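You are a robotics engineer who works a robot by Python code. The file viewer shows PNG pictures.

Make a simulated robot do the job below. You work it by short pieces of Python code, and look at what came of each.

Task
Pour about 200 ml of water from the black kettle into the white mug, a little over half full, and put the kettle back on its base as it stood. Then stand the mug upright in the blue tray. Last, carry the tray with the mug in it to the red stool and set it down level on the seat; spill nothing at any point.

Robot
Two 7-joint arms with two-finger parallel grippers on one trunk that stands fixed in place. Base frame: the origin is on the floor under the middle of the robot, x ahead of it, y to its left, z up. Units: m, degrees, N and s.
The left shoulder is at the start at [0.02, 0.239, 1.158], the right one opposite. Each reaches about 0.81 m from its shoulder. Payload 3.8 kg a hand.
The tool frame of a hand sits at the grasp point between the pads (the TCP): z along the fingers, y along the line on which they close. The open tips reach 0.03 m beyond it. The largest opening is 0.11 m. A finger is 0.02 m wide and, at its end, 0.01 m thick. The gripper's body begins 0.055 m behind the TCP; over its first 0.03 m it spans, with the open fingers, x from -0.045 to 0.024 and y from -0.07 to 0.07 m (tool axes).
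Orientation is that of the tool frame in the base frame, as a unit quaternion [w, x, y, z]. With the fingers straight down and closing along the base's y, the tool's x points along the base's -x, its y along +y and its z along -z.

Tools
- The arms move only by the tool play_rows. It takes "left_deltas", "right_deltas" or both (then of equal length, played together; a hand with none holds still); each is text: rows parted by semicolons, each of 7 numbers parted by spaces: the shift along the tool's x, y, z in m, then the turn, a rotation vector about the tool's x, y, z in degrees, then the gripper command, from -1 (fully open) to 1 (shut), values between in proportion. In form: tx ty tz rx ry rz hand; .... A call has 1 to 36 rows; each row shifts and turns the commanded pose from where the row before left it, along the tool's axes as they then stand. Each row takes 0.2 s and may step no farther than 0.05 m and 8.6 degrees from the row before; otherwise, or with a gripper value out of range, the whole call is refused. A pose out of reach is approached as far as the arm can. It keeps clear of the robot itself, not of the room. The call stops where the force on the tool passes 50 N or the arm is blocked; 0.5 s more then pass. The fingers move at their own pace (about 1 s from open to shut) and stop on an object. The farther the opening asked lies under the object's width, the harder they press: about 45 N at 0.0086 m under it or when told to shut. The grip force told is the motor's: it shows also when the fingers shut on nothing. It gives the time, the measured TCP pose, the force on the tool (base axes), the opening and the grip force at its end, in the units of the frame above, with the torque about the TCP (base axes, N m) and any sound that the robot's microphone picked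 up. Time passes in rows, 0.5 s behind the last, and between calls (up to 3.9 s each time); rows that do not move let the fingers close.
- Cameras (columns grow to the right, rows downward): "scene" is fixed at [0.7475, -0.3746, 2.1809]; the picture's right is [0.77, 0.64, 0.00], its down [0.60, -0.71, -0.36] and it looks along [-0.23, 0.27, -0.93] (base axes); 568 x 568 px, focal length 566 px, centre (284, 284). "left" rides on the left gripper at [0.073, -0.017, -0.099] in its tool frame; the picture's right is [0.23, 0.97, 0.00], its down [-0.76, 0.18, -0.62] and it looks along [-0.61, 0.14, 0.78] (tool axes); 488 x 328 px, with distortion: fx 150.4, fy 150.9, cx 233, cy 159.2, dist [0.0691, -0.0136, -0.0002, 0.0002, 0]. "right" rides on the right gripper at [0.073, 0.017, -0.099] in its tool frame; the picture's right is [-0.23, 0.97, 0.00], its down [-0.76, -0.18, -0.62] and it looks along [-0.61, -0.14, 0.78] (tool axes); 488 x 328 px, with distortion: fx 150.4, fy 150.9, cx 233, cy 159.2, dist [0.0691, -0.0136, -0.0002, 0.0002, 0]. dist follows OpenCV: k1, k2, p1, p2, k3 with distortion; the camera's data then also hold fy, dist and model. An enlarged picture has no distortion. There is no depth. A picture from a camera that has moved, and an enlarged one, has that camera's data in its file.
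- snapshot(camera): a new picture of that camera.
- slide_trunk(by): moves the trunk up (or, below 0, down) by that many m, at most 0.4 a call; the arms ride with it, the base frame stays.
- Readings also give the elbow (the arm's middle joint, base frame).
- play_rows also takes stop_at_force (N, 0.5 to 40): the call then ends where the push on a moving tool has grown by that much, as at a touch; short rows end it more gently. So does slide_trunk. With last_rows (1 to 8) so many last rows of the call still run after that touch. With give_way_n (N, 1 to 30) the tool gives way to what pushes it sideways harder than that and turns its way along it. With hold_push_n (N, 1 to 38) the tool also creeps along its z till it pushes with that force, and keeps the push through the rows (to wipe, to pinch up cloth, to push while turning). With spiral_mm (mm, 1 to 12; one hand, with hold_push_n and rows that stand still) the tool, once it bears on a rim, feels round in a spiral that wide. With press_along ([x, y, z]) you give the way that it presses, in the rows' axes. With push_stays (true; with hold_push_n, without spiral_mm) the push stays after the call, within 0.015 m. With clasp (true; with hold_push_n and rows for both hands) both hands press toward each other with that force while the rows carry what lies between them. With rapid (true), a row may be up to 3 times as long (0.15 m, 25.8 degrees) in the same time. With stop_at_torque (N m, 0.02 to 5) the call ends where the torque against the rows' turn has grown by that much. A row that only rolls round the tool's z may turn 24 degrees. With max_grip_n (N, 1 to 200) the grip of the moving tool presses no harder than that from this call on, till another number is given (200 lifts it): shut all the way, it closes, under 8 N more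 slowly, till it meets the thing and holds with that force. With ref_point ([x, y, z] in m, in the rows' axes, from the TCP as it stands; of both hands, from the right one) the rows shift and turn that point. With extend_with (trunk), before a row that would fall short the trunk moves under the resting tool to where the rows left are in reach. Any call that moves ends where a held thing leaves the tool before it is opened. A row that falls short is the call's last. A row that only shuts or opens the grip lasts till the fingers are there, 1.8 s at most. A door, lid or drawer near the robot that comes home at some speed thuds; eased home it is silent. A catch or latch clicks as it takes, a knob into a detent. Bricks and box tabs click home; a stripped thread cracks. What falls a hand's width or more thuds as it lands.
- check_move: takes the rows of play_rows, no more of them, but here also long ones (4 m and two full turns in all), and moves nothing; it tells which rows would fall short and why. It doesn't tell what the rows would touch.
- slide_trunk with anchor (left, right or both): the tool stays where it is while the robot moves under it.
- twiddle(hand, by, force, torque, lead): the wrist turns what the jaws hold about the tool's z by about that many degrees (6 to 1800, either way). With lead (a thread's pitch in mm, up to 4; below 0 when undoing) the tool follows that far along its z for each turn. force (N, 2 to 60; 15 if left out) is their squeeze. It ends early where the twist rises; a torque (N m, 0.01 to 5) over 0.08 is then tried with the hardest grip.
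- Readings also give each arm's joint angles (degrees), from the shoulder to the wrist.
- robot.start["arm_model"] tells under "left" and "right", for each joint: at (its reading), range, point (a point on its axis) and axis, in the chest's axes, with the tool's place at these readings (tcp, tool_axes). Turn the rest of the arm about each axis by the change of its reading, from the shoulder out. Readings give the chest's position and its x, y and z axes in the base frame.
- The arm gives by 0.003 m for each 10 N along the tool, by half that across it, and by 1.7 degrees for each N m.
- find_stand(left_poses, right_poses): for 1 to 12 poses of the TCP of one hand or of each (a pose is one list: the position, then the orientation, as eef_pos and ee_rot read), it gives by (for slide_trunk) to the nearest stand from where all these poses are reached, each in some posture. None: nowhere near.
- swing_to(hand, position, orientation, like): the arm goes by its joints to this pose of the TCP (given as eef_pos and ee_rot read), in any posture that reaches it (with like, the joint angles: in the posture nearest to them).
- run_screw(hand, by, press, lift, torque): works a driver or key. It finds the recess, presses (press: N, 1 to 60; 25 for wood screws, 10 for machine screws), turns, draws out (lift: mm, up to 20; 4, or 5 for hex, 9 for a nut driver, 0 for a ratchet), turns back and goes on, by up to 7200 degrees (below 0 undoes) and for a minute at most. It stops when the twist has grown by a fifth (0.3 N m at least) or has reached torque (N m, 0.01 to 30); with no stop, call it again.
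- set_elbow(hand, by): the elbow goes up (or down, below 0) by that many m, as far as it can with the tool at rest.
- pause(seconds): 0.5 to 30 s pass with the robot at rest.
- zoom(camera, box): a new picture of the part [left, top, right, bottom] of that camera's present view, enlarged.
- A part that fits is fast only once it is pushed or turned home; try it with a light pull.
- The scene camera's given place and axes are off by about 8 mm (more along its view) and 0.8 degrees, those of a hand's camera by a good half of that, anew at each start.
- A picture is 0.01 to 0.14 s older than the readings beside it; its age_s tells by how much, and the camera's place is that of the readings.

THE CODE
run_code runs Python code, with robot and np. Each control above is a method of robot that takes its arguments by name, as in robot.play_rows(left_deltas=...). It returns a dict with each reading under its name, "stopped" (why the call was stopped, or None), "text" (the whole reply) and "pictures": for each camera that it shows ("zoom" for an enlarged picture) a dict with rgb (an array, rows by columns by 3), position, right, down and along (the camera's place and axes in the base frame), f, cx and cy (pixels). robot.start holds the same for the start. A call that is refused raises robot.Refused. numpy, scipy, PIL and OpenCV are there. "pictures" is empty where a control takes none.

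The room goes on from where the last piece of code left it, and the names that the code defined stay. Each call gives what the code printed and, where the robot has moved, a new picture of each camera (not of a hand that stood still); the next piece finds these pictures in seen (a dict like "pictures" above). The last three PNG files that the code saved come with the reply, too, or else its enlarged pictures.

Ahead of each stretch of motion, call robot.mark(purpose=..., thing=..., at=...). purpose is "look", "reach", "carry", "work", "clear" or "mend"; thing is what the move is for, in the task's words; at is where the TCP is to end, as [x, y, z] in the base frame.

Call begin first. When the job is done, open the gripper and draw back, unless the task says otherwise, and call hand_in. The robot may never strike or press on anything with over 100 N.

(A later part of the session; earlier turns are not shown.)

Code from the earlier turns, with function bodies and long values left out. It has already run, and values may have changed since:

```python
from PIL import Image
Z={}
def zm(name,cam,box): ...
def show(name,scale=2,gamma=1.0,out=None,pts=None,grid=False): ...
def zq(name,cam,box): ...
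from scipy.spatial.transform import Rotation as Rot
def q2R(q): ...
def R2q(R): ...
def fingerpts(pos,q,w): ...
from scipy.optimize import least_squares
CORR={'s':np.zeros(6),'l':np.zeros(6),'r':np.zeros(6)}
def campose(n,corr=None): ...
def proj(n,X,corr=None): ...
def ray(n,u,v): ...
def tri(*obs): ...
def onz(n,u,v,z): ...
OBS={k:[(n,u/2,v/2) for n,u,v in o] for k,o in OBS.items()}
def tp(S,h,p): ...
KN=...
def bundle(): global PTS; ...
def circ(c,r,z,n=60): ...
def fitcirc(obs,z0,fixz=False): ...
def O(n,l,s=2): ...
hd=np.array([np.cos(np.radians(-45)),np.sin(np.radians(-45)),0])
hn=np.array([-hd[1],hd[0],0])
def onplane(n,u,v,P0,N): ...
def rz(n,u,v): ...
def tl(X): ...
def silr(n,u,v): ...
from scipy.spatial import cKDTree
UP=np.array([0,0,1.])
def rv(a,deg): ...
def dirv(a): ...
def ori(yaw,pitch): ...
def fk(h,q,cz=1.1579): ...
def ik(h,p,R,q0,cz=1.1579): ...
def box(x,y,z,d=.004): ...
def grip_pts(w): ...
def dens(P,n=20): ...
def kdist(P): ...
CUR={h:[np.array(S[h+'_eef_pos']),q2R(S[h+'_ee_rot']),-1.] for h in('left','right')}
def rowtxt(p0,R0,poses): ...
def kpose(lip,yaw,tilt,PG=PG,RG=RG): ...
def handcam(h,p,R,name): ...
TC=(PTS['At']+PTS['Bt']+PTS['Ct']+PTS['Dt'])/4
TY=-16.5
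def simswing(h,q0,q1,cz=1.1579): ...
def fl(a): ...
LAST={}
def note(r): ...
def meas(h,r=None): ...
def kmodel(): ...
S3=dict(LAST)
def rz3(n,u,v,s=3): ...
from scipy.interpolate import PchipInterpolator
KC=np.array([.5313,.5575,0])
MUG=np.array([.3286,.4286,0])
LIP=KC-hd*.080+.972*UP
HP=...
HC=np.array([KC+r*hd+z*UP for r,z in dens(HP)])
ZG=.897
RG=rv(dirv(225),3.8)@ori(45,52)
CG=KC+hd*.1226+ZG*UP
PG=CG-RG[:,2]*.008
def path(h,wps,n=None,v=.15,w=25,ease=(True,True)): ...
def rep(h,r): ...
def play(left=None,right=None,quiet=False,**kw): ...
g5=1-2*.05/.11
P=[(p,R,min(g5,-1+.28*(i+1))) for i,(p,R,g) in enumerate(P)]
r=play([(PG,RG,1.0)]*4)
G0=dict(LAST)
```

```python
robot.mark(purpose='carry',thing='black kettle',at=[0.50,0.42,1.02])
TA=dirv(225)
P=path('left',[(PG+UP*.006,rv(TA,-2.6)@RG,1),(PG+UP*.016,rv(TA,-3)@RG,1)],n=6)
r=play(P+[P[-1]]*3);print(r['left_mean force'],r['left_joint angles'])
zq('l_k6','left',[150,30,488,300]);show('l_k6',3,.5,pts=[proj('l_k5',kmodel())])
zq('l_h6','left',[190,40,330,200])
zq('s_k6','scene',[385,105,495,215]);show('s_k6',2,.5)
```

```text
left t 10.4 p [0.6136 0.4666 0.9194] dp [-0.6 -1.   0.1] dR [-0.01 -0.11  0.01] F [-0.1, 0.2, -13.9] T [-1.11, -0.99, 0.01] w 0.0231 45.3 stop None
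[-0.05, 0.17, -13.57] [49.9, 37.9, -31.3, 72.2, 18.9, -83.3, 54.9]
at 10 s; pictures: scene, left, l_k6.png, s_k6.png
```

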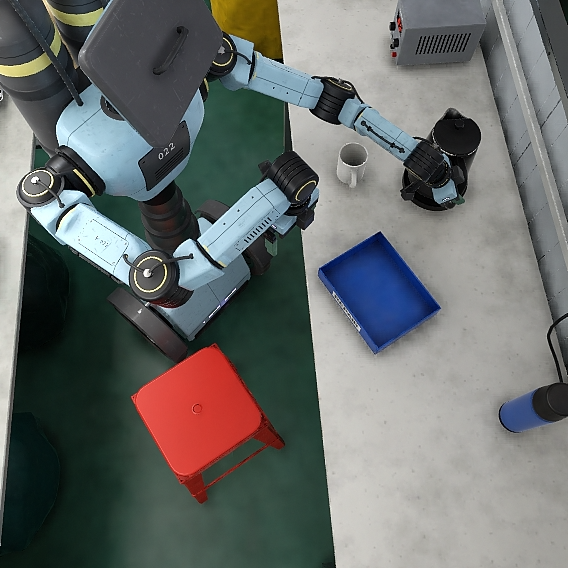

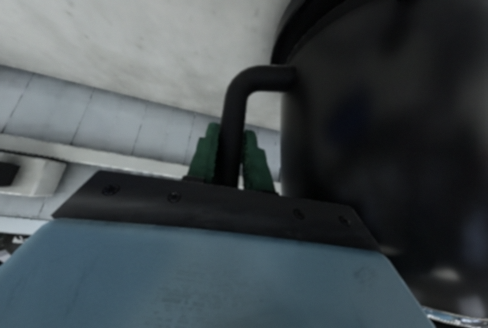

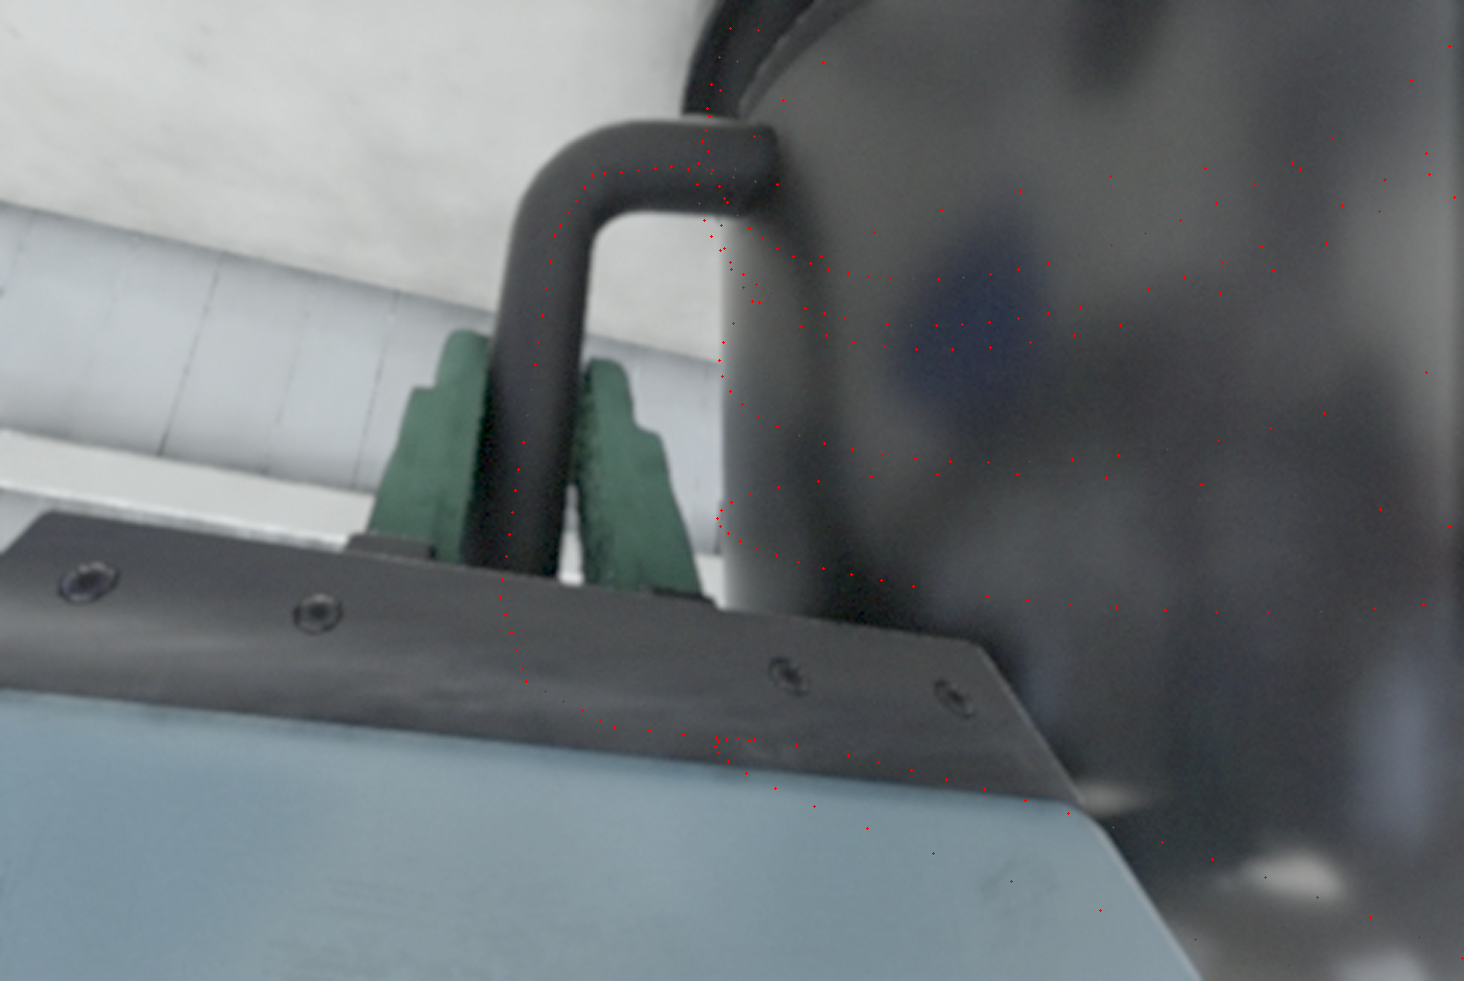

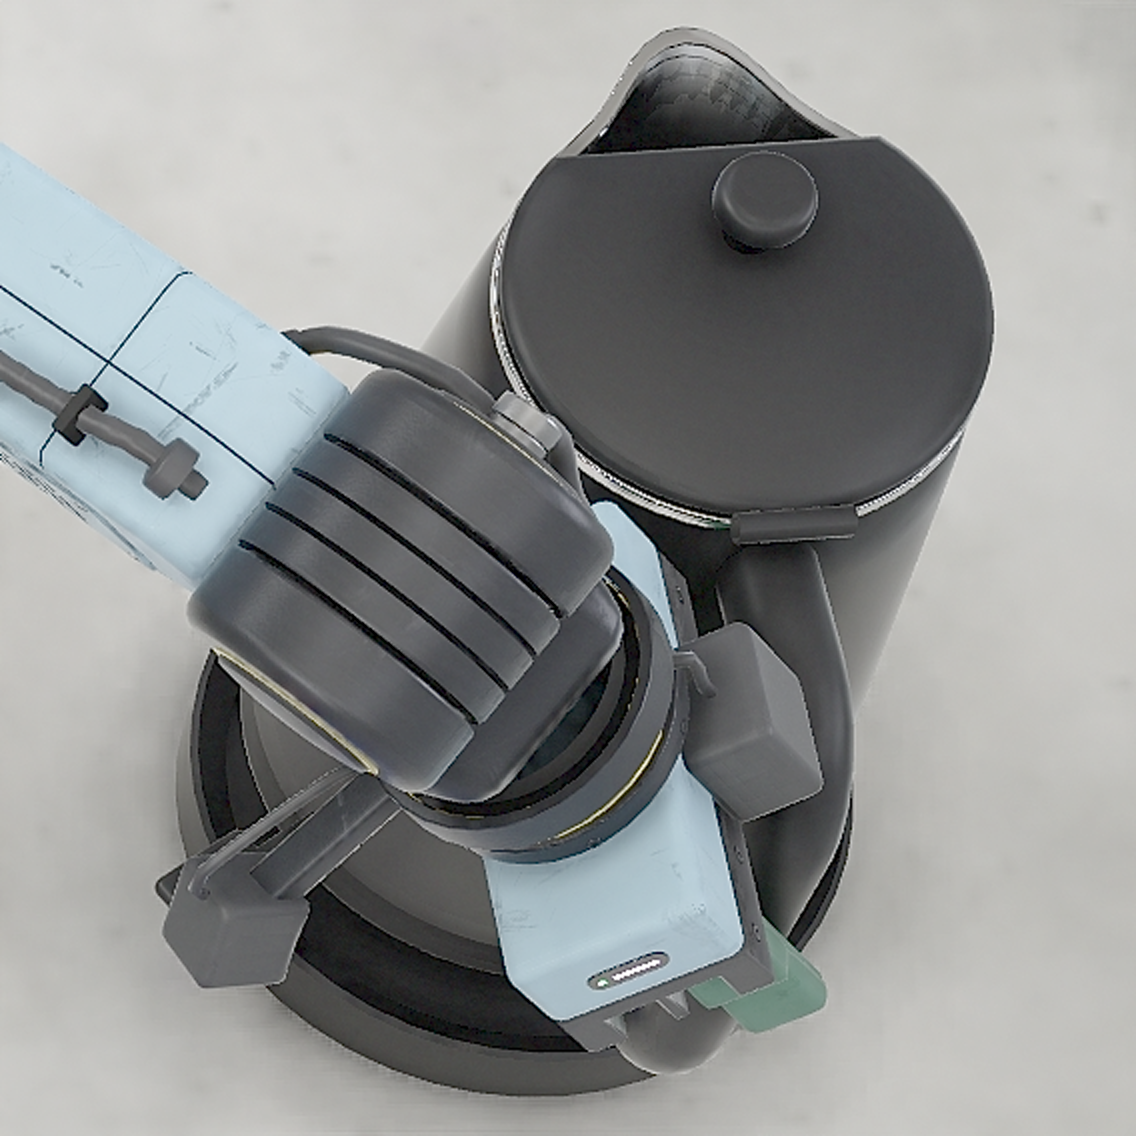

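```python
def oncone(n,u,v):
    o,d=ray(n,u,v)
    for t in np.arange(0.02,.8,.0005):
        X=o+d*t
        if np.linalg.norm((X-KC)[:2])<.0785-.112*(X[2]-.8): return X
for p in [(1000,308),(978,415),(955,536)]: print(oncone('l_k3',p[0]/3,p[1]/3))
g=box((-.08,.08),(-.08,.08),(.79,.968),.002);g=g[np.hypot(g[:,0],g[:,1])<.0755-.112*(g[:,2]-.8)];dv=.002**3*1e6
print([(z,round((g[:,2]<z).sum()*dv)) for z in(.82,.85,.89,.97)])
def vmax(t,lr=.078,lz=.968):
    s,c=np.sin(np.radians(t)),np.cos(np.radians(t));return ((-(g[:,0]-lr)*s+(g[:,2]-lz)*c)<0).sum()*dv
print([(t,round(vmax(t)),round(vmax(t,.057))) for t in range(45,91,5)])
# mug handle direction
print('mug handle',tri(('s_mug',293,320),('l_mug',140,236)), tri(('s_mug',291,305),('l_mug',178,224)))
KS=np.vstack([circ(KC,.0785-.112*(max(z,.79)-.8),z,72) for z in np.arange(.776,.976,.004)]+[np.linspace(KC-hd*.084+.968*UP,KC-hd*.066+.925*UP,20)]+[PTS[k][None] for k in('w1','w2')])
def cyl(P,c,r,z):
    a=np.linalg.norm((P-c)[:,:2],axis=1)-r;b=P[:,2]-z
    return round(float(np.where((a<0)&(b<0),np.maximum(a,b),np.hypot(np.maximum(a,0),np.maximum(b,0))).min()),4)
def kclear(p,R):
    P=(KS-PG)@(R@RG.T).T+p;q=(P-TC)@rv(UP,TY)
    tr=np.linalg.norm(np.maximum(np.c_[np.abs(q[:,:2])-[.129,.1],q[:,2]],0),axis=1).min()
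    return dict(mug=cyl(P,MUG,.04,.855),mh=cyl(P,MUG+dirv(-50)*.055,.02,.85),base=cyl(P,KC,.089,.783),tray=round(float(tr),4),table=round(float(P[:,2].min()-.761),4))
W=[(PG+UP*.045+[0,-.005,0],rv(TA,-1)@RG,1)]+[(*kpose(MUG+UP*z+[x,yy,0],y,t),1) for x,yy,z,y,t in((.085,.07,1.005,160,12),(.035,.008,.955,177,35),(.02,0,.905,180,55))]
P=path('left',W,n=24);q=np.array(LAST['left_joint angles'])
for p,R,_ in P:
    q,e=ik('left',p,R,q);print(p,kclear(p,R),q.round(0),fk('left',q)[2][3].round(2))
```

```text
[0.465  0.5193 0.8171]
[0.468  0.5208 0.8476]
[0.4711 0.5234 0.8817]
[(0.82, 531), (0.85, 1015), (0.89, 1590), (0.97, 2504)]
[(45, 1540, 1811), (50, 1309, 1653), (55, 1047, 1440), (60, 802, 1203), (65, 582, 971), (70, 391, 754), (75, 231, 556), (80, 107, 378), (85, 25, 222), (90, 0, 94)]
mug handle (array([0.3655, 0.3812, 0.8546]), [0.001, 0.001]) (array([0.3579, 0.3965, 0.8422]), [0.0018, 0.0018])
[0.6142 0.4675 0.9204] {'mug': 0.1156, 'mh': 0.1127, 'base': 0.0124, 'tray': 0.1241, 'table': 0.0344} [ 50.  38. -31.  72.  19. -83.  55.] [0.24 0.42 1.01]
[0.6142 0.4667 0.9263] {'mug': 0.1159, 'mh': 0.1126, 'base': 0.018, 'tray': 0.1234, 'table': 0.04} [ 51.  38. -31.  72.  19. -84.  55.] [0.24 0.42 1.01]
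[0.6142 0.465  0.9383] {'mug': 0.1165, 'mh': 0.1122, 'base': 0.0294, 'tray': 0.1228, 'table': 0.0514} [ 51.  38. -31.  73.  20. -85.  55.] [0.24 0.43 1.01]
[0.6142 0.4621 0.9492] {'mug': 0.1173, 'mh': 0.1119, 'base': 0.0395, 'tray': 0.1214, 'table': 0.0615} [ 52.  38. -30.  74.  20. -86.  55.] [0.24 0.43 1.02]
[0.6142 0.4569 0.9553] {'mug': 0.1136, 'mh': 0.1112, 'base': 0.0439, 'tray': 0.1152, 'table': 0.0659} [ 52.  38. -30.  76.  20. -87.  56.] [0.24 0.43 1.02]
[0.6141 0.449  0.9606] {'mug': 0.1051, 'mh': 0.1109, 'base': 0.045, 'tray': 0.1035, 'table': 0.067} [ 52.  37. -30.  76.  18. -89.  60.] [0.25 0.42 1.01]
[0.6139 0.4395 0.9647] {'mug': 0.0935, 'mh': 0.1048, 'base': 0.0445, 'tray': 0.0888, 'table': 0.0665} [ 53.  35. -30.  76.  15. -92.  65.] [0.25 0.41 1.01]
[0.6137 0.4305 0.9679] {'mug': 0.0827, 'mh': 0.09, 'base': 0.0431, 'tray': 0.0738, 'table': 0.0649} [ 54.  33. -30.  76.  11. -94.  71.] [0.26 0.4  1.01]
[0.6133 0.4236 0.9711] {'mug': 0.0754, 'mh': 0.0787, 'base': 0.0413, 'tray': 0.0615, 'table': 0.0626} [ 55.  31. -31.  75.   8. -97.  76.] [0.27 0.39 1.01]
[0.6129 0.4204 0.9752] {'mug': 0.0727, 'mh': 0.0732, 'base': 0.0398, 'tray': 0.0575, 'table': 0.0604} [ 55.  30. -30.  74.   6. -98.  81.] [0.27 0.39 1.01]
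[0.6113 0.4204 0.9806] {'mug': 0.0723, 'mh': 0.0712, 'base': 0.0382, 'tray': 0.0583, 'table': 0.058} [ 55.  29. -30.  75.   5. -99.  84.] [0.27 0.38 1.01]
[0.6069 0.4204 0.9865] {'mug': 0.071, 'mh': 0.0684, 'base': 0.0357, 'tray': 0.0598, 'table': 0.0545} [  54.   29.  -29.   77.    3. -100.   88.] [0.27 0.38 1.01]
[0.6003 0.4204 0.9927] {'mug': 0.0691, 'mh': 0.0652, 'base': 0.033, 'tray': 0.0567, 'table': 0.0504} [  53.   30.  -28.   80.    1. -102.   92.] [0.26 0.39 1.01]
[0.5922 0.4204 0.9988] {'mug': 0.067, 'mh': 0.0622, 'base': 0.0304, 'tray': 0.0515, 'table': 0.0462} [  51.   30.  -26.   84.   -0. -103.   96.] [0.26 0.39 1.  ]
[0.5834 0.4204 1.0047] {'mug': 0.0649, 'mh': 0.0597, 'base': 0.0282, 'tray': 0.0477, 'table': 0.0422} [  49.   31.  -25.   88.   -2. -103.  100.] [0.25 0.39 0.99]
[0.5746 0.4204 1.01  ] {'mug': 0.063, 'mh': 0.0576, 'base': 0.0258, 'tray': 0.0453, 'table': 0.0388} [  47.   31.  -24.   92.   -3. -103.  103.] [0.24 0.4  0.99]
[0.5661 0.4204 1.0147] {'mug': 0.0612, 'mh': 0.0563, 'base': 0.0234, 'tray': 0.0446, 'table': 0.036} [  44.   32.  -23.   97.   -4. -103.  106.] [0.23 0.4  0.98]
[0.5566 0.4209 1.019 ] {'mug': 0.0584, 'mh': 0.0543, 'base': 0.021, 'tray': 0.0451, 'table': 0.0337} [  42.   33.  -21.  101.   -6. -102.  109.] [0.22 0.41 0.97]
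[0.5472 0.4215 1.0227] {'mug': 0.055, 'mh': 0.0519, 'base': 0.0193, 'tray': 0.0461, 'table': 0.0322} [  39.   34.  -20.  105.   -7. -101.  112.] [0.21 0.41 0.96]
[0.5387 0.4222 1.0256] {'mug': 0.0517, 'mh': 0.0494, 'base': 0.0186, 'tray': 0.0478, 'table': 0.0316} [  37.   35.  -19.  108.   -8. -100.  114.] [0.2  0.42 0.96]
[0.532  0.4227 1.0277] {'mug': 0.049, 'mh': 0.0474, 'base': 0.0182, 'tray': 0.0492, 'table': 0.0315} [ 35.  36. -18. 110.  -9. -99. 116.] [0.2  0.42 0.95]
[0.5275 0.423  1.029 ] {'mug': 0.0472, 'mh': 0.046, 'base': 0.018, 'tray': 0.0503, 'table': 0.0317} [ 33.  36. -18. 112. -10. -98. 118.] [0.19 0.42 0.95]
[0.5253 0.4232 1.0296] {'mug': 0.0463, 'mh': 0.0453, 'base': 0.018, 'tray': 0.0509, 'table': 0.0318} [ 33.  36. -17. 113. -11. -98. 118.] [0.19 0.42 0.95]
[0.5249 0.4232 1.0297] {'mug': 0.0461, 'mh': 0.0452, 'base': 0.018, 'tray': 0.0511, 'table': 0.0318} [ 33.  36. -17. 113. -11. -98. 119.] [0.19 0.42 0.95]
at 10 s; pictures: none, as the robot has not moved
```

```python
W=[(PG+UP*.045+[0,-.005,0],rv(TA,-1)@RG,1)]+[(*kpose(MUG+UP*z+[x,yy,0],y,t),1) for x,yy,z,y,t in((.085,.07,1.005,160,12),(.035,.008,.957,177,34),(.02,0,.912,180,52))]
P=path('left',W,n=24)
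r=play(P+[P[-1]]*6);print(r['left_mean force'],r['left_joint angles'],r['left_elbow'],r['chest position'])
PG0,RG0=meas('left',G0)
def kx(X,r=None,sl=.7):
    p,R=meas('left',r);X=(X-CG)@rv(TA,sl).T+CG;return (X-PG0)@(R@RG0.T).T+p
def kpts(): return kx(np.vstack([LIP[None],PTS['knob'][None],circ(KC,.059,.9743),circ(KC,.0785,.8),HC[::4]]))
zq('l_p1','left',[375,200,488,328]);show('l_p1',2,.6,pts=[proj('l_p1',kpts()),proj('l_p1',circ(MUG,.04,.854))])
zq('s_p1','scene',[315,90,465,240]);show('s_p1',2,.5,pts=[proj('s_p1',kpts())])
zq('l_h7','left',[190,40,330,200])
Image.fromarray(np.vstack([(255*(Z[k]['rgb']/255)**.6).astype(np.uint8) for k in('l_h5','l_h6','l_h7')])).save('hh.png')
P1=dict(LAST)
```

```text
left t 17.0 p [0.5314 0.4219 1.0271] dp [ 0.2 -1.3 -0.2] dR [-0.04  0.33 -0.2 ] F [-0.5, -0.4, -13.6] T [-0.07, -0.43, 0.03] w 0.0229 45.2 stop None
[0.3, -0.24, -13.63] [34.9, 36.4, -19.1, 110.5, -8.7, -99.7, 117.1] [0.1946, 0.4219, 0.959] [0.0013, 0.0015, 1.1577]
at 17 s; pictures: scene, left, l_p1.png, s_p1.png, hh.png
```

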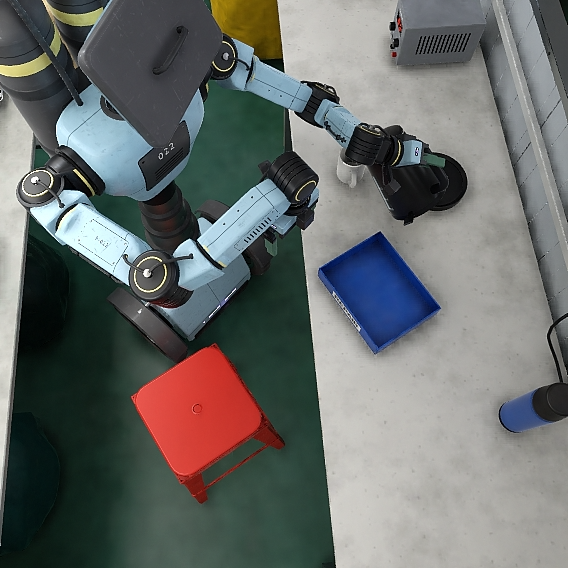

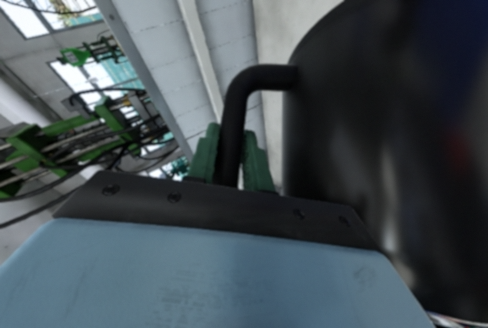

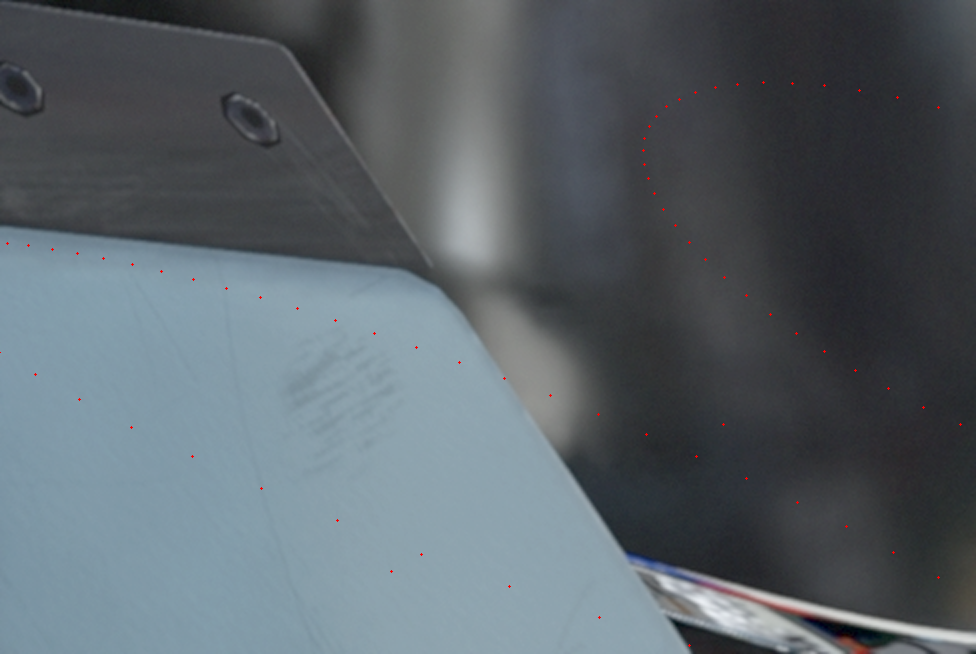

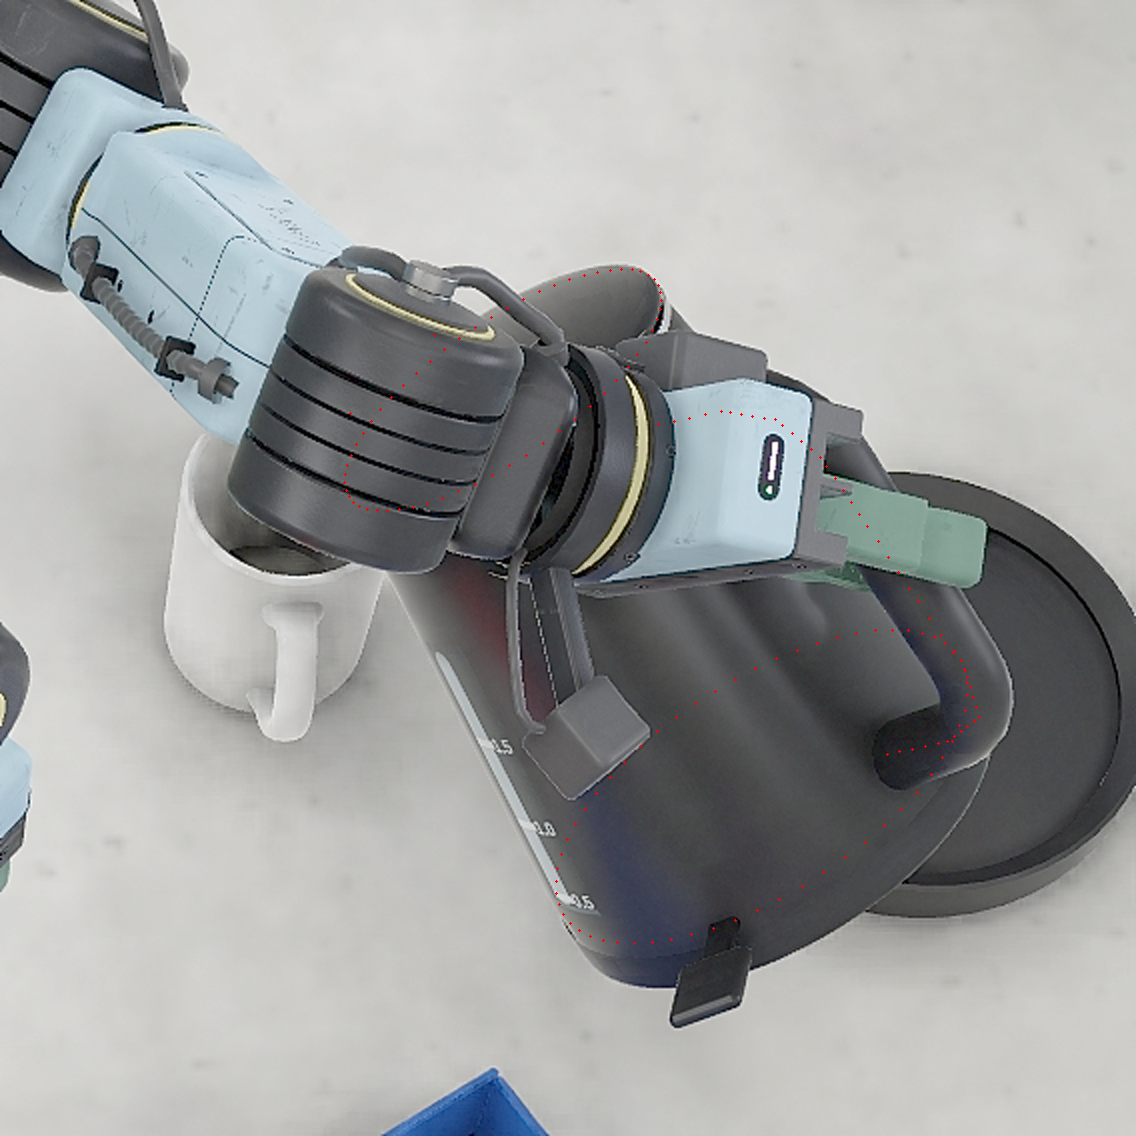

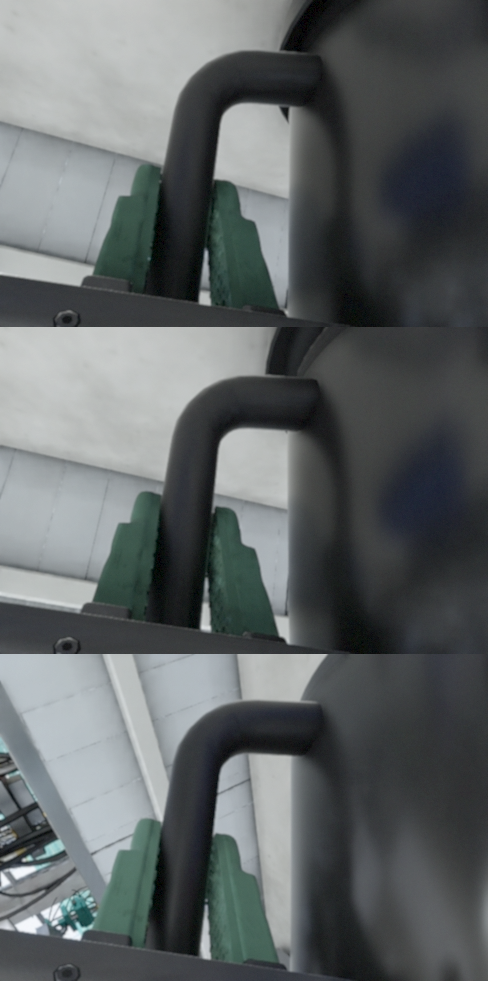

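```python
for yaw in (15,25,35,45):
    handcam('right',CUR['right'][0],rv(UP,yaw)@CUR['right'][1],'r_sim');uv=proj('r_sim',np.vstack([circ(MUG,.04,.854),circ(MUG,.06,.76)]));print(yaw,uv.min(0),uv.max(0),proj('r_sim',kx(LIP)))
GM=np.array([oncone('l_k3',p[0]/3,p[1]/3) for p in [(1000,308),(978,415),(955,536)]])
SW=np.array([PTS[k] for k in('w1','w2','w3','w4')])
zq('s_p2','scene',[365,135,460,230]);show('s_p2',2,.5,pts=[proj('s_p2',kx(np.vstack([GM,SW,HC[::4]])))])
```

```text
15 [376.7025 -13.6729] [487.9399  60.2818] [492.3504  40.5904]
25 [363.6051  31.5869] [459.0354  91.9745] [457.3416  88.3041]
35 [348.8059  67.9022] [428.0266 121.7653] [422.9582 124.2046]
45 [333.251   96.1927] [398.7826 144.6978] [391.7513 150.61  ]
at 17 s; pictures: s_p2.png
```

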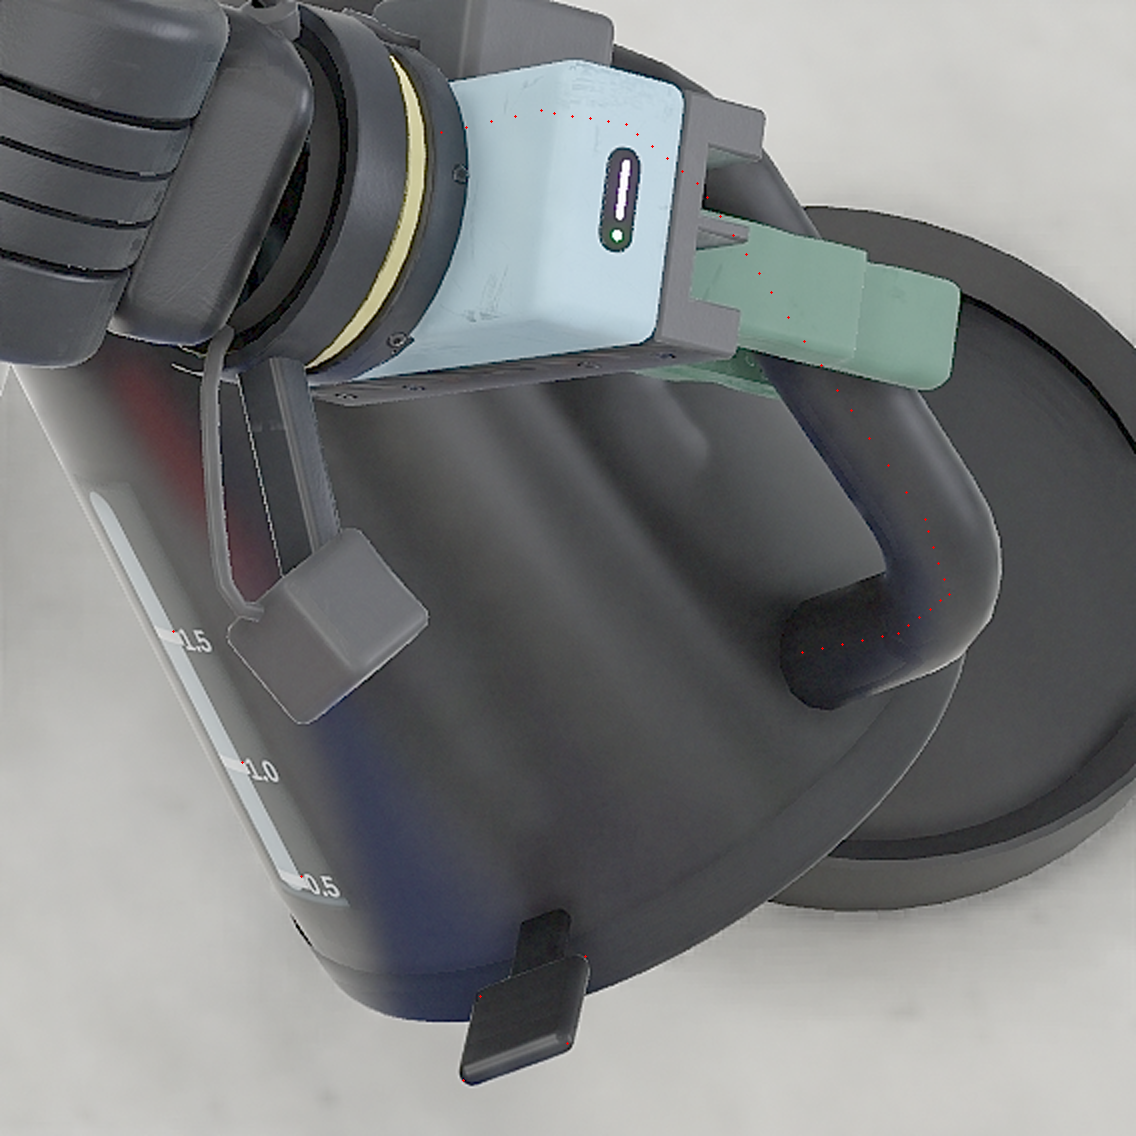

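```python
robot.mark(purpose='look',thing='white mug',at=fl(CUR['right'][0]))
r=play(right=path('right',[(CUR['right'][0],rv(UP,25)@CUR['right'][1],-1)],n=5));print(r['right_joint angles'],r['left_wrist_force'])
zq('r_p1','right',[350,15,488,135]);show('r_p1',3,.7,pts=[proj('r_p1',kpts()),proj('r_p1',circ(MUG,.04,.854))])
```

```text
right t 19.2 p [0.4191 0.0468 1.1153] dp [-0.3 -0.9  2.1] dR [-0.14 -0.29 -0.18] F [0.4, -0.2, 0.4] T [-0.02, 0.0, -0.01] w 0.11 0.1 stop None
[103.2, 4.2, -80.5, 80.9, -78.6, 102.1, -125.9] [-0.4, 0.2, -13.8]
at 19 s; pictures: scene, right, r_p1.png
```

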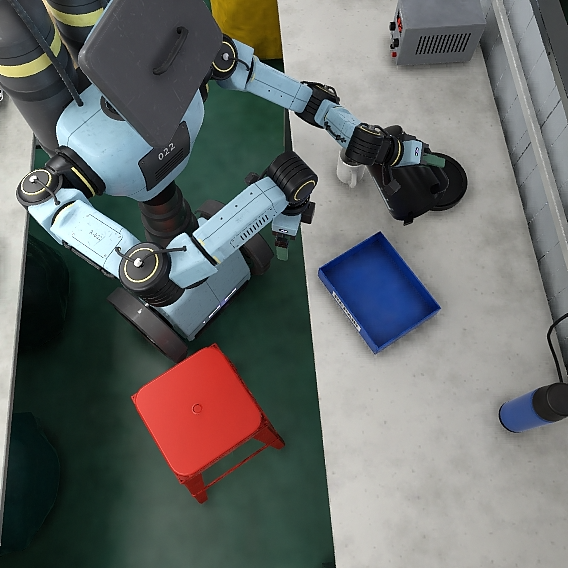

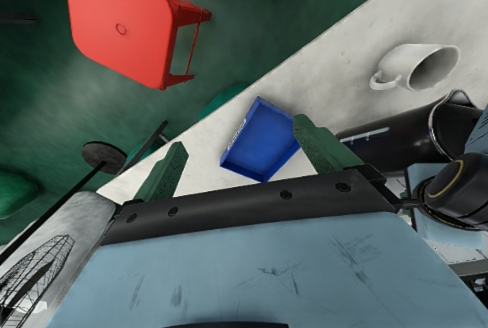

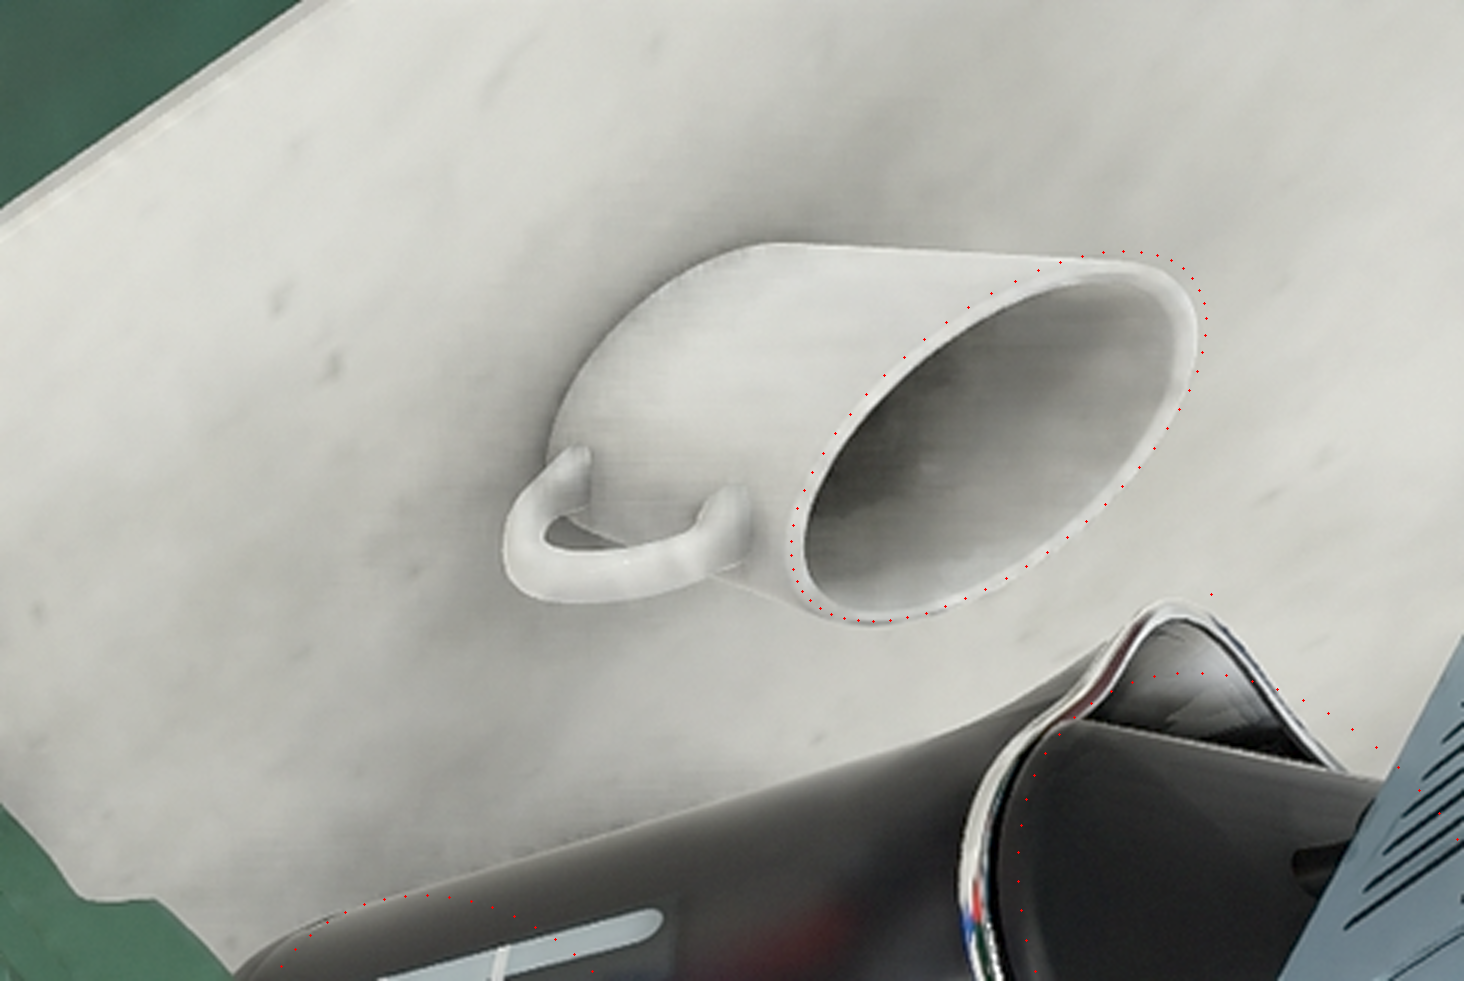

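```python
# small correction of the right camera on the mug's rim
obs=O('r_p1',[(806,545),(870,611),(1000,566),(1110,476),(1176,335),(1110,278),(980,323),(868,418)],3)
def rr(x):
    c=dict(CORR);c['r']=CORR['r']+np.r_[0,0,0,x[0],x[1],0];uv=proj('r_p1',circ(MUG,x[2],.8535,2000),c)
    return [np.linalg.norm(uv-[u,v],axis=1).min() for n,u,v in obs]
s=least_squares(rr,[.001,.001,.036],diff_step=.01);print(np.degrees(s.x[:2]),s.x[2],s.fun)
CR0=CORR['r'].copy();CORR['r']=CORR['r']+np.r_[0,0,0,s.x[0],s.x[1],0]
for z in (.964,.966,.968,.97,.972):
    L=onz('s_kettle',662/2,83/2,z);print(z,(L-KC)@hd,(L-KC)@hn,proj('r_p1',kx(L))*3,kx(L)-MUG)
for V in (400,500,600,700,800,900):
    out=[]
    for t,rd in((-2.3,None),(52.4,None)):
        s_,c_=np.sin(np.radians(t)),np.cos(np.radians(t));hgt=-g[:,0]*s_+g[:,2]*c_;idx=np.argsort(hgt)[:int(V/dv)];cm=g[idx].mean(0)
        out.append(((cm[0]+.1226)*c_+(cm[2]-.9033)*s_,c_,s_))
    Ww=V*.00981;Wk=13.6-Ww
    A=np.array([[o[1],o[2]] for o in out]);b=np.array([(T-Ww*o[0])/Wk for T,o in zip((1.49,.43),out)])
    x=np.linalg.solve(A,b);print(V,round(Wk/9.81,2),x[0]-.1226,x[1]+.9033)
def lipz(t): return float(np.interp(t,[52,56,60,64,68,72,90],[.912,.899,.887,.877,.871,.869,.867]))
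def lipx(t): return float(np.interp(t,[52,58,90],[.02,.014,.012]))
def pp(t): return (*kpose(MUG+[lipx(t),.001,lipz(t)],180,t),1)
q=np.array(LAST['left_joint angles'])
for t in range(52,92,4):
    p,R,_=pp(t);q,e=ik('left',p,R,q);print(t,kclear(p,R),q.round(0),round(e,1))
print(robot.check_move(left_deltas=rowtxt(*CUR['left'][:2],[pp(t) for t in range(56,92,4)]))['text'])
```

```text
[ 0.2017 -0.0093] 0.03571072868917469 [0.4116 0.912  1.1722 0.8742 0.3019 0.7563 0.771  0.7799]
0.964 -0.08598580439083656 0.003926808508112058 [1166.5916  599.7369] [0.018  0.0033 0.9105]
0.966 -0.08449493699989845 0.003080779020109076 [1177.3806  599.6712] [0.0175 0.0024 0.9129]
0.968 -0.08300406960896038 0.002234749532106059 [1188.3444  599.6044] [0.017  0.0015 0.9153]
0.97 -0.08151320221802211 0.001388720044102927 [1199.4872  599.5365] [0.0165 0.0006 0.9178]
0.972 -0.08002233482708385 0.0005426905560997879 [1210.8133  599.4674] [ 0.016  -0.0003  0.9202]
400 0.99 -0.020472099985032646 0.8653235659326226
500 0.89 -0.022981091736629725 0.8674485608754461
600 0.79 -0.026067458579798128 0.8700280054158217
700 0.69 -0.030061295595326276 0.8731399468538888
800 0.59 -0.03531858478318742 0.8771950286946282
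900 0.49 -0.04271232547667446 0.8826837439872858
52 {'mug': 0.0481, 'mh': 0.0468, 'base': 0.0177, 'tray': 0.0502, 'table': 0.0312} [ 35.  36. -19. 110.  -9. -99. 117.] 0.0
56 {'mug': 0.0398, 'mh': 0.0397, 'base': 0.0149, 'tray': 0.0503, 'table': 0.0284} [ 31.  38. -18. 114. -10. -98. 121.] 0.0
60 {'mug': 0.0299, 'mh': 0.0337, 'base': 0.0134, 'tray': 0.0511, 'table': 0.0272} [ 27.  39. -16. 118. -12. -96. 124.] 0.0
64 {'mug': 0.0221, 'mh': 0.0294, 'base': 0.0142, 'tray': 0.053, 'table': 0.0285} [ 24.  39. -15. 121. -15. -93. 127.] 0.0
68 {'mug': 0.0181, 'mh': 0.0276, 'base': 0.0195, 'tray': 0.0564, 'table': 0.0342} [ 21.  40. -14. 124. -17. -92. 130.] 0.0
72 {'mug': 0.0175, 'mh': 0.0287, 'base': 0.0285, 'tray': 0.0621, 'table': 0.0443} [ 18.  41. -12. 127. -19. -90. 133.] 0.0
76 {'mug': 0.0167, 'mh': 0.0311, 'base': 0.0399, 'tray': 0.0693, 'table': 0.0562} [ 15.  41. -11. 130. -21. -89. 135.] 0.0
80 {'mug': 0.0159, 'mh': 0.0322, 'base': 0.0514, 'tray': 0.0769, 'table': 0.0684} [ 11.  42.  -9. 133. -23. -87. 138.] 0.0
84 {'mug': 0.0151, 'mh': 0.0326, 'base': 0.0633, 'tray': 0.0852, 'table': 0.0807} [  8.  42.  -7. 136. -26. -86. 141.] 0.0
88 {'mug': 0.0143, 'mh': 0.0329, 'base': 0.0754, 'tray': 0.0939, 'table': 0.0932} [  4.  42.  -5. 138. -29. -84. 144.] 0.0
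every row is in reach
at 19 s; pictures: scene
```

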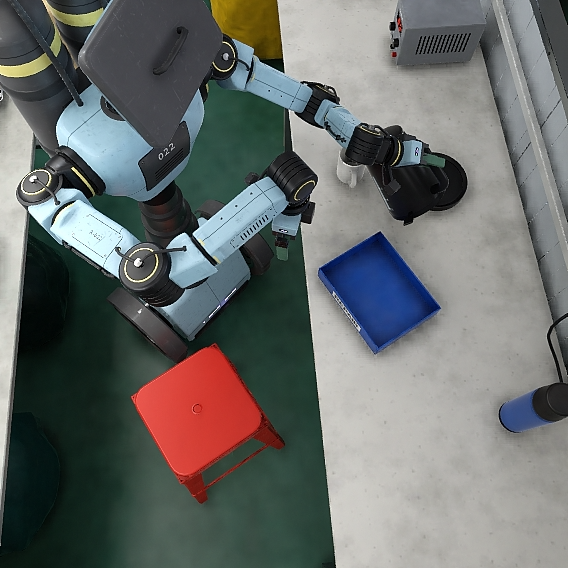

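```python
def lipx(t): return float(np.interp(t,[52,58,90],[.02,.016,.014]))
LIPT=onz('s_kettle',662/2,83/2,.968)
robot.mark(purpose='work',thing='black kettle',at=fl(pp(72)[0]))
TILT=52.
def tilt_to(t,n,still=3,quiet=False):
    global TILT
    s=(1-np.cos(np.pi*np.arange(1,n+1)/n))/2;s=.5*s+.5*np.arange(1,n+1)/n
    P=[pp(TILT+(t-TILT)*a) for a in s];r=play(P+[P[-1]]*still,quiet=quiet);TILT=t
    print('tilt',t,'clock',r['clock'],'mean',r.get('left_mean force'),'lip',kx(LIPT)-MUG);return r
def look(name,pts=None):
    zq(name,'right',[400,30,488,115]);show(name,3,.7,pts=pts and [proj(name,p) for p in pts])
zq('r_q0','right',[400,30,488,115])
r=tilt_to(60,10,4);look('r_q1')
```

```text
left t 22.1 p [0.5099 0.4242 1.026 ] dp [ 0.7 -0.  -0.6] dR [-0.06  0.33  0.  ] F [-0.4, 0.4, -13.9] T [-0.07, -0.21, -0.04] w 0.0228 44.9 stop None
tilt 60 clock 22.1 mean [0.04, 0.07, -13.97] lip [0.0141 0.0012 0.8892]
at 22 s; pictures: scene, left, r_q1.png
```

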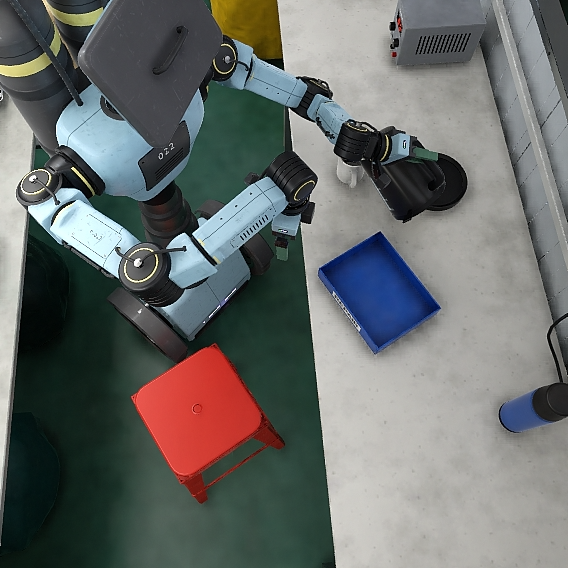

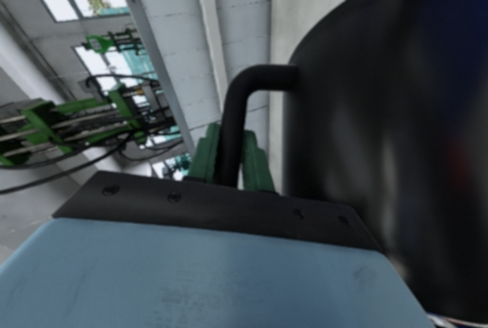

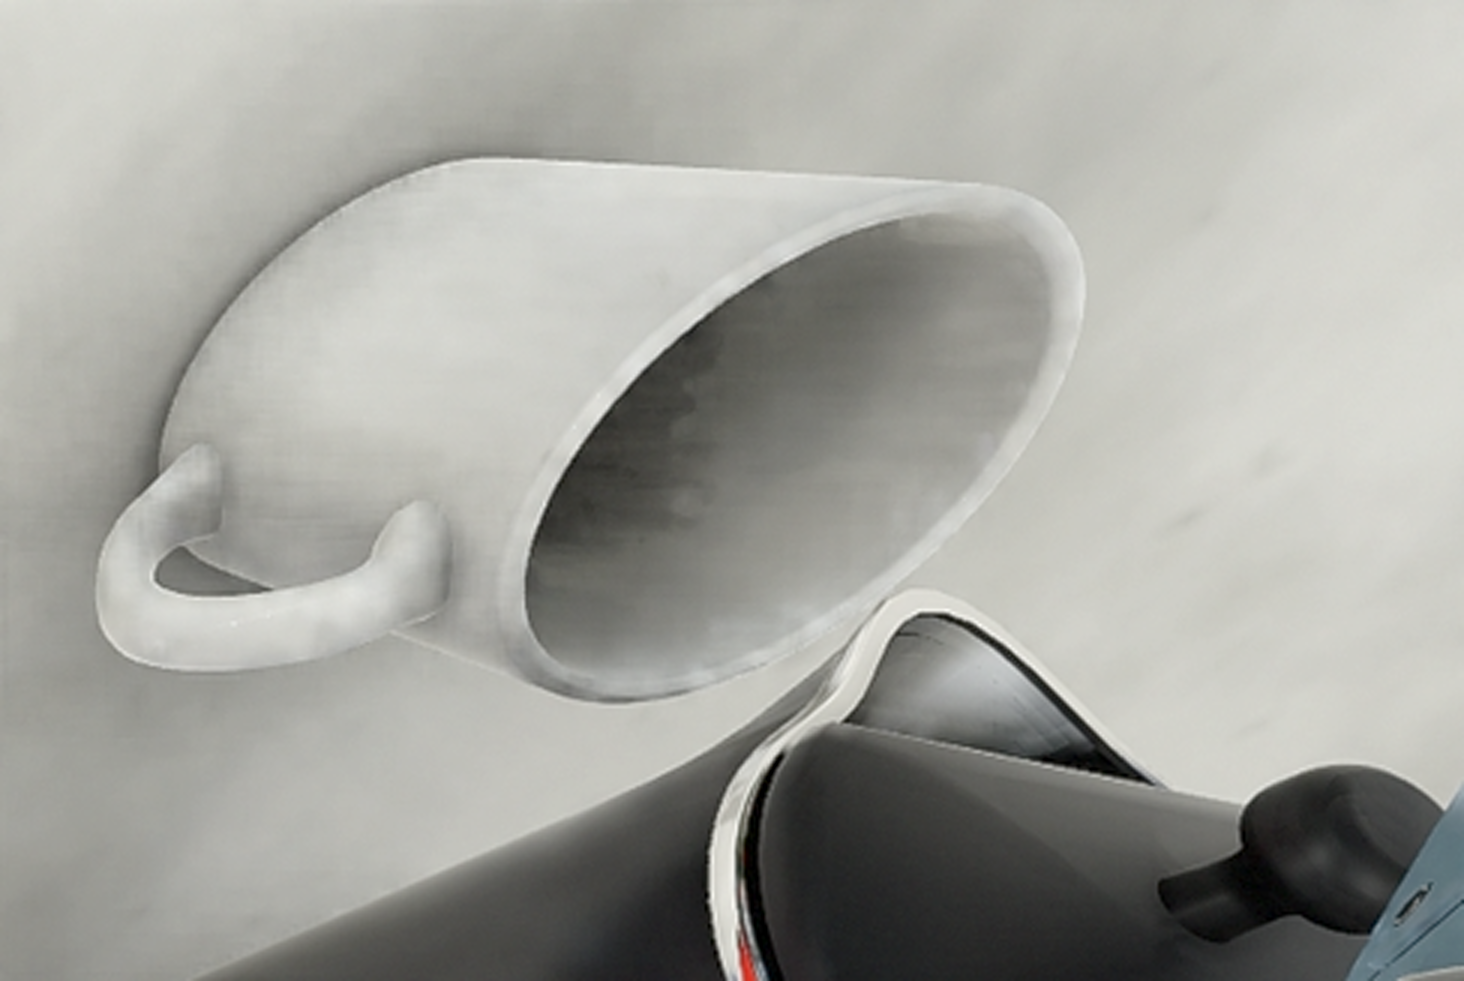

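```python
r=tilt_to(64,6,4);look('r_q2')
```

```text
left t 24.2 p [0.4976 0.4244 1.0263] dp [-1.2  0.2 -1.5] dR [ 0.03  0.49 -0.23] F [-0.4, -0.2, -13.1] T [-0.08, -0.06, 0.02] w 0.0228 44.7 stop None
tilt 64 clock 24.2 mean [0.27, -0.05, -13.75] lip [0.0114 0.0023 0.8786]
at 24 s; pictures: scene, left, r_q2.png
```

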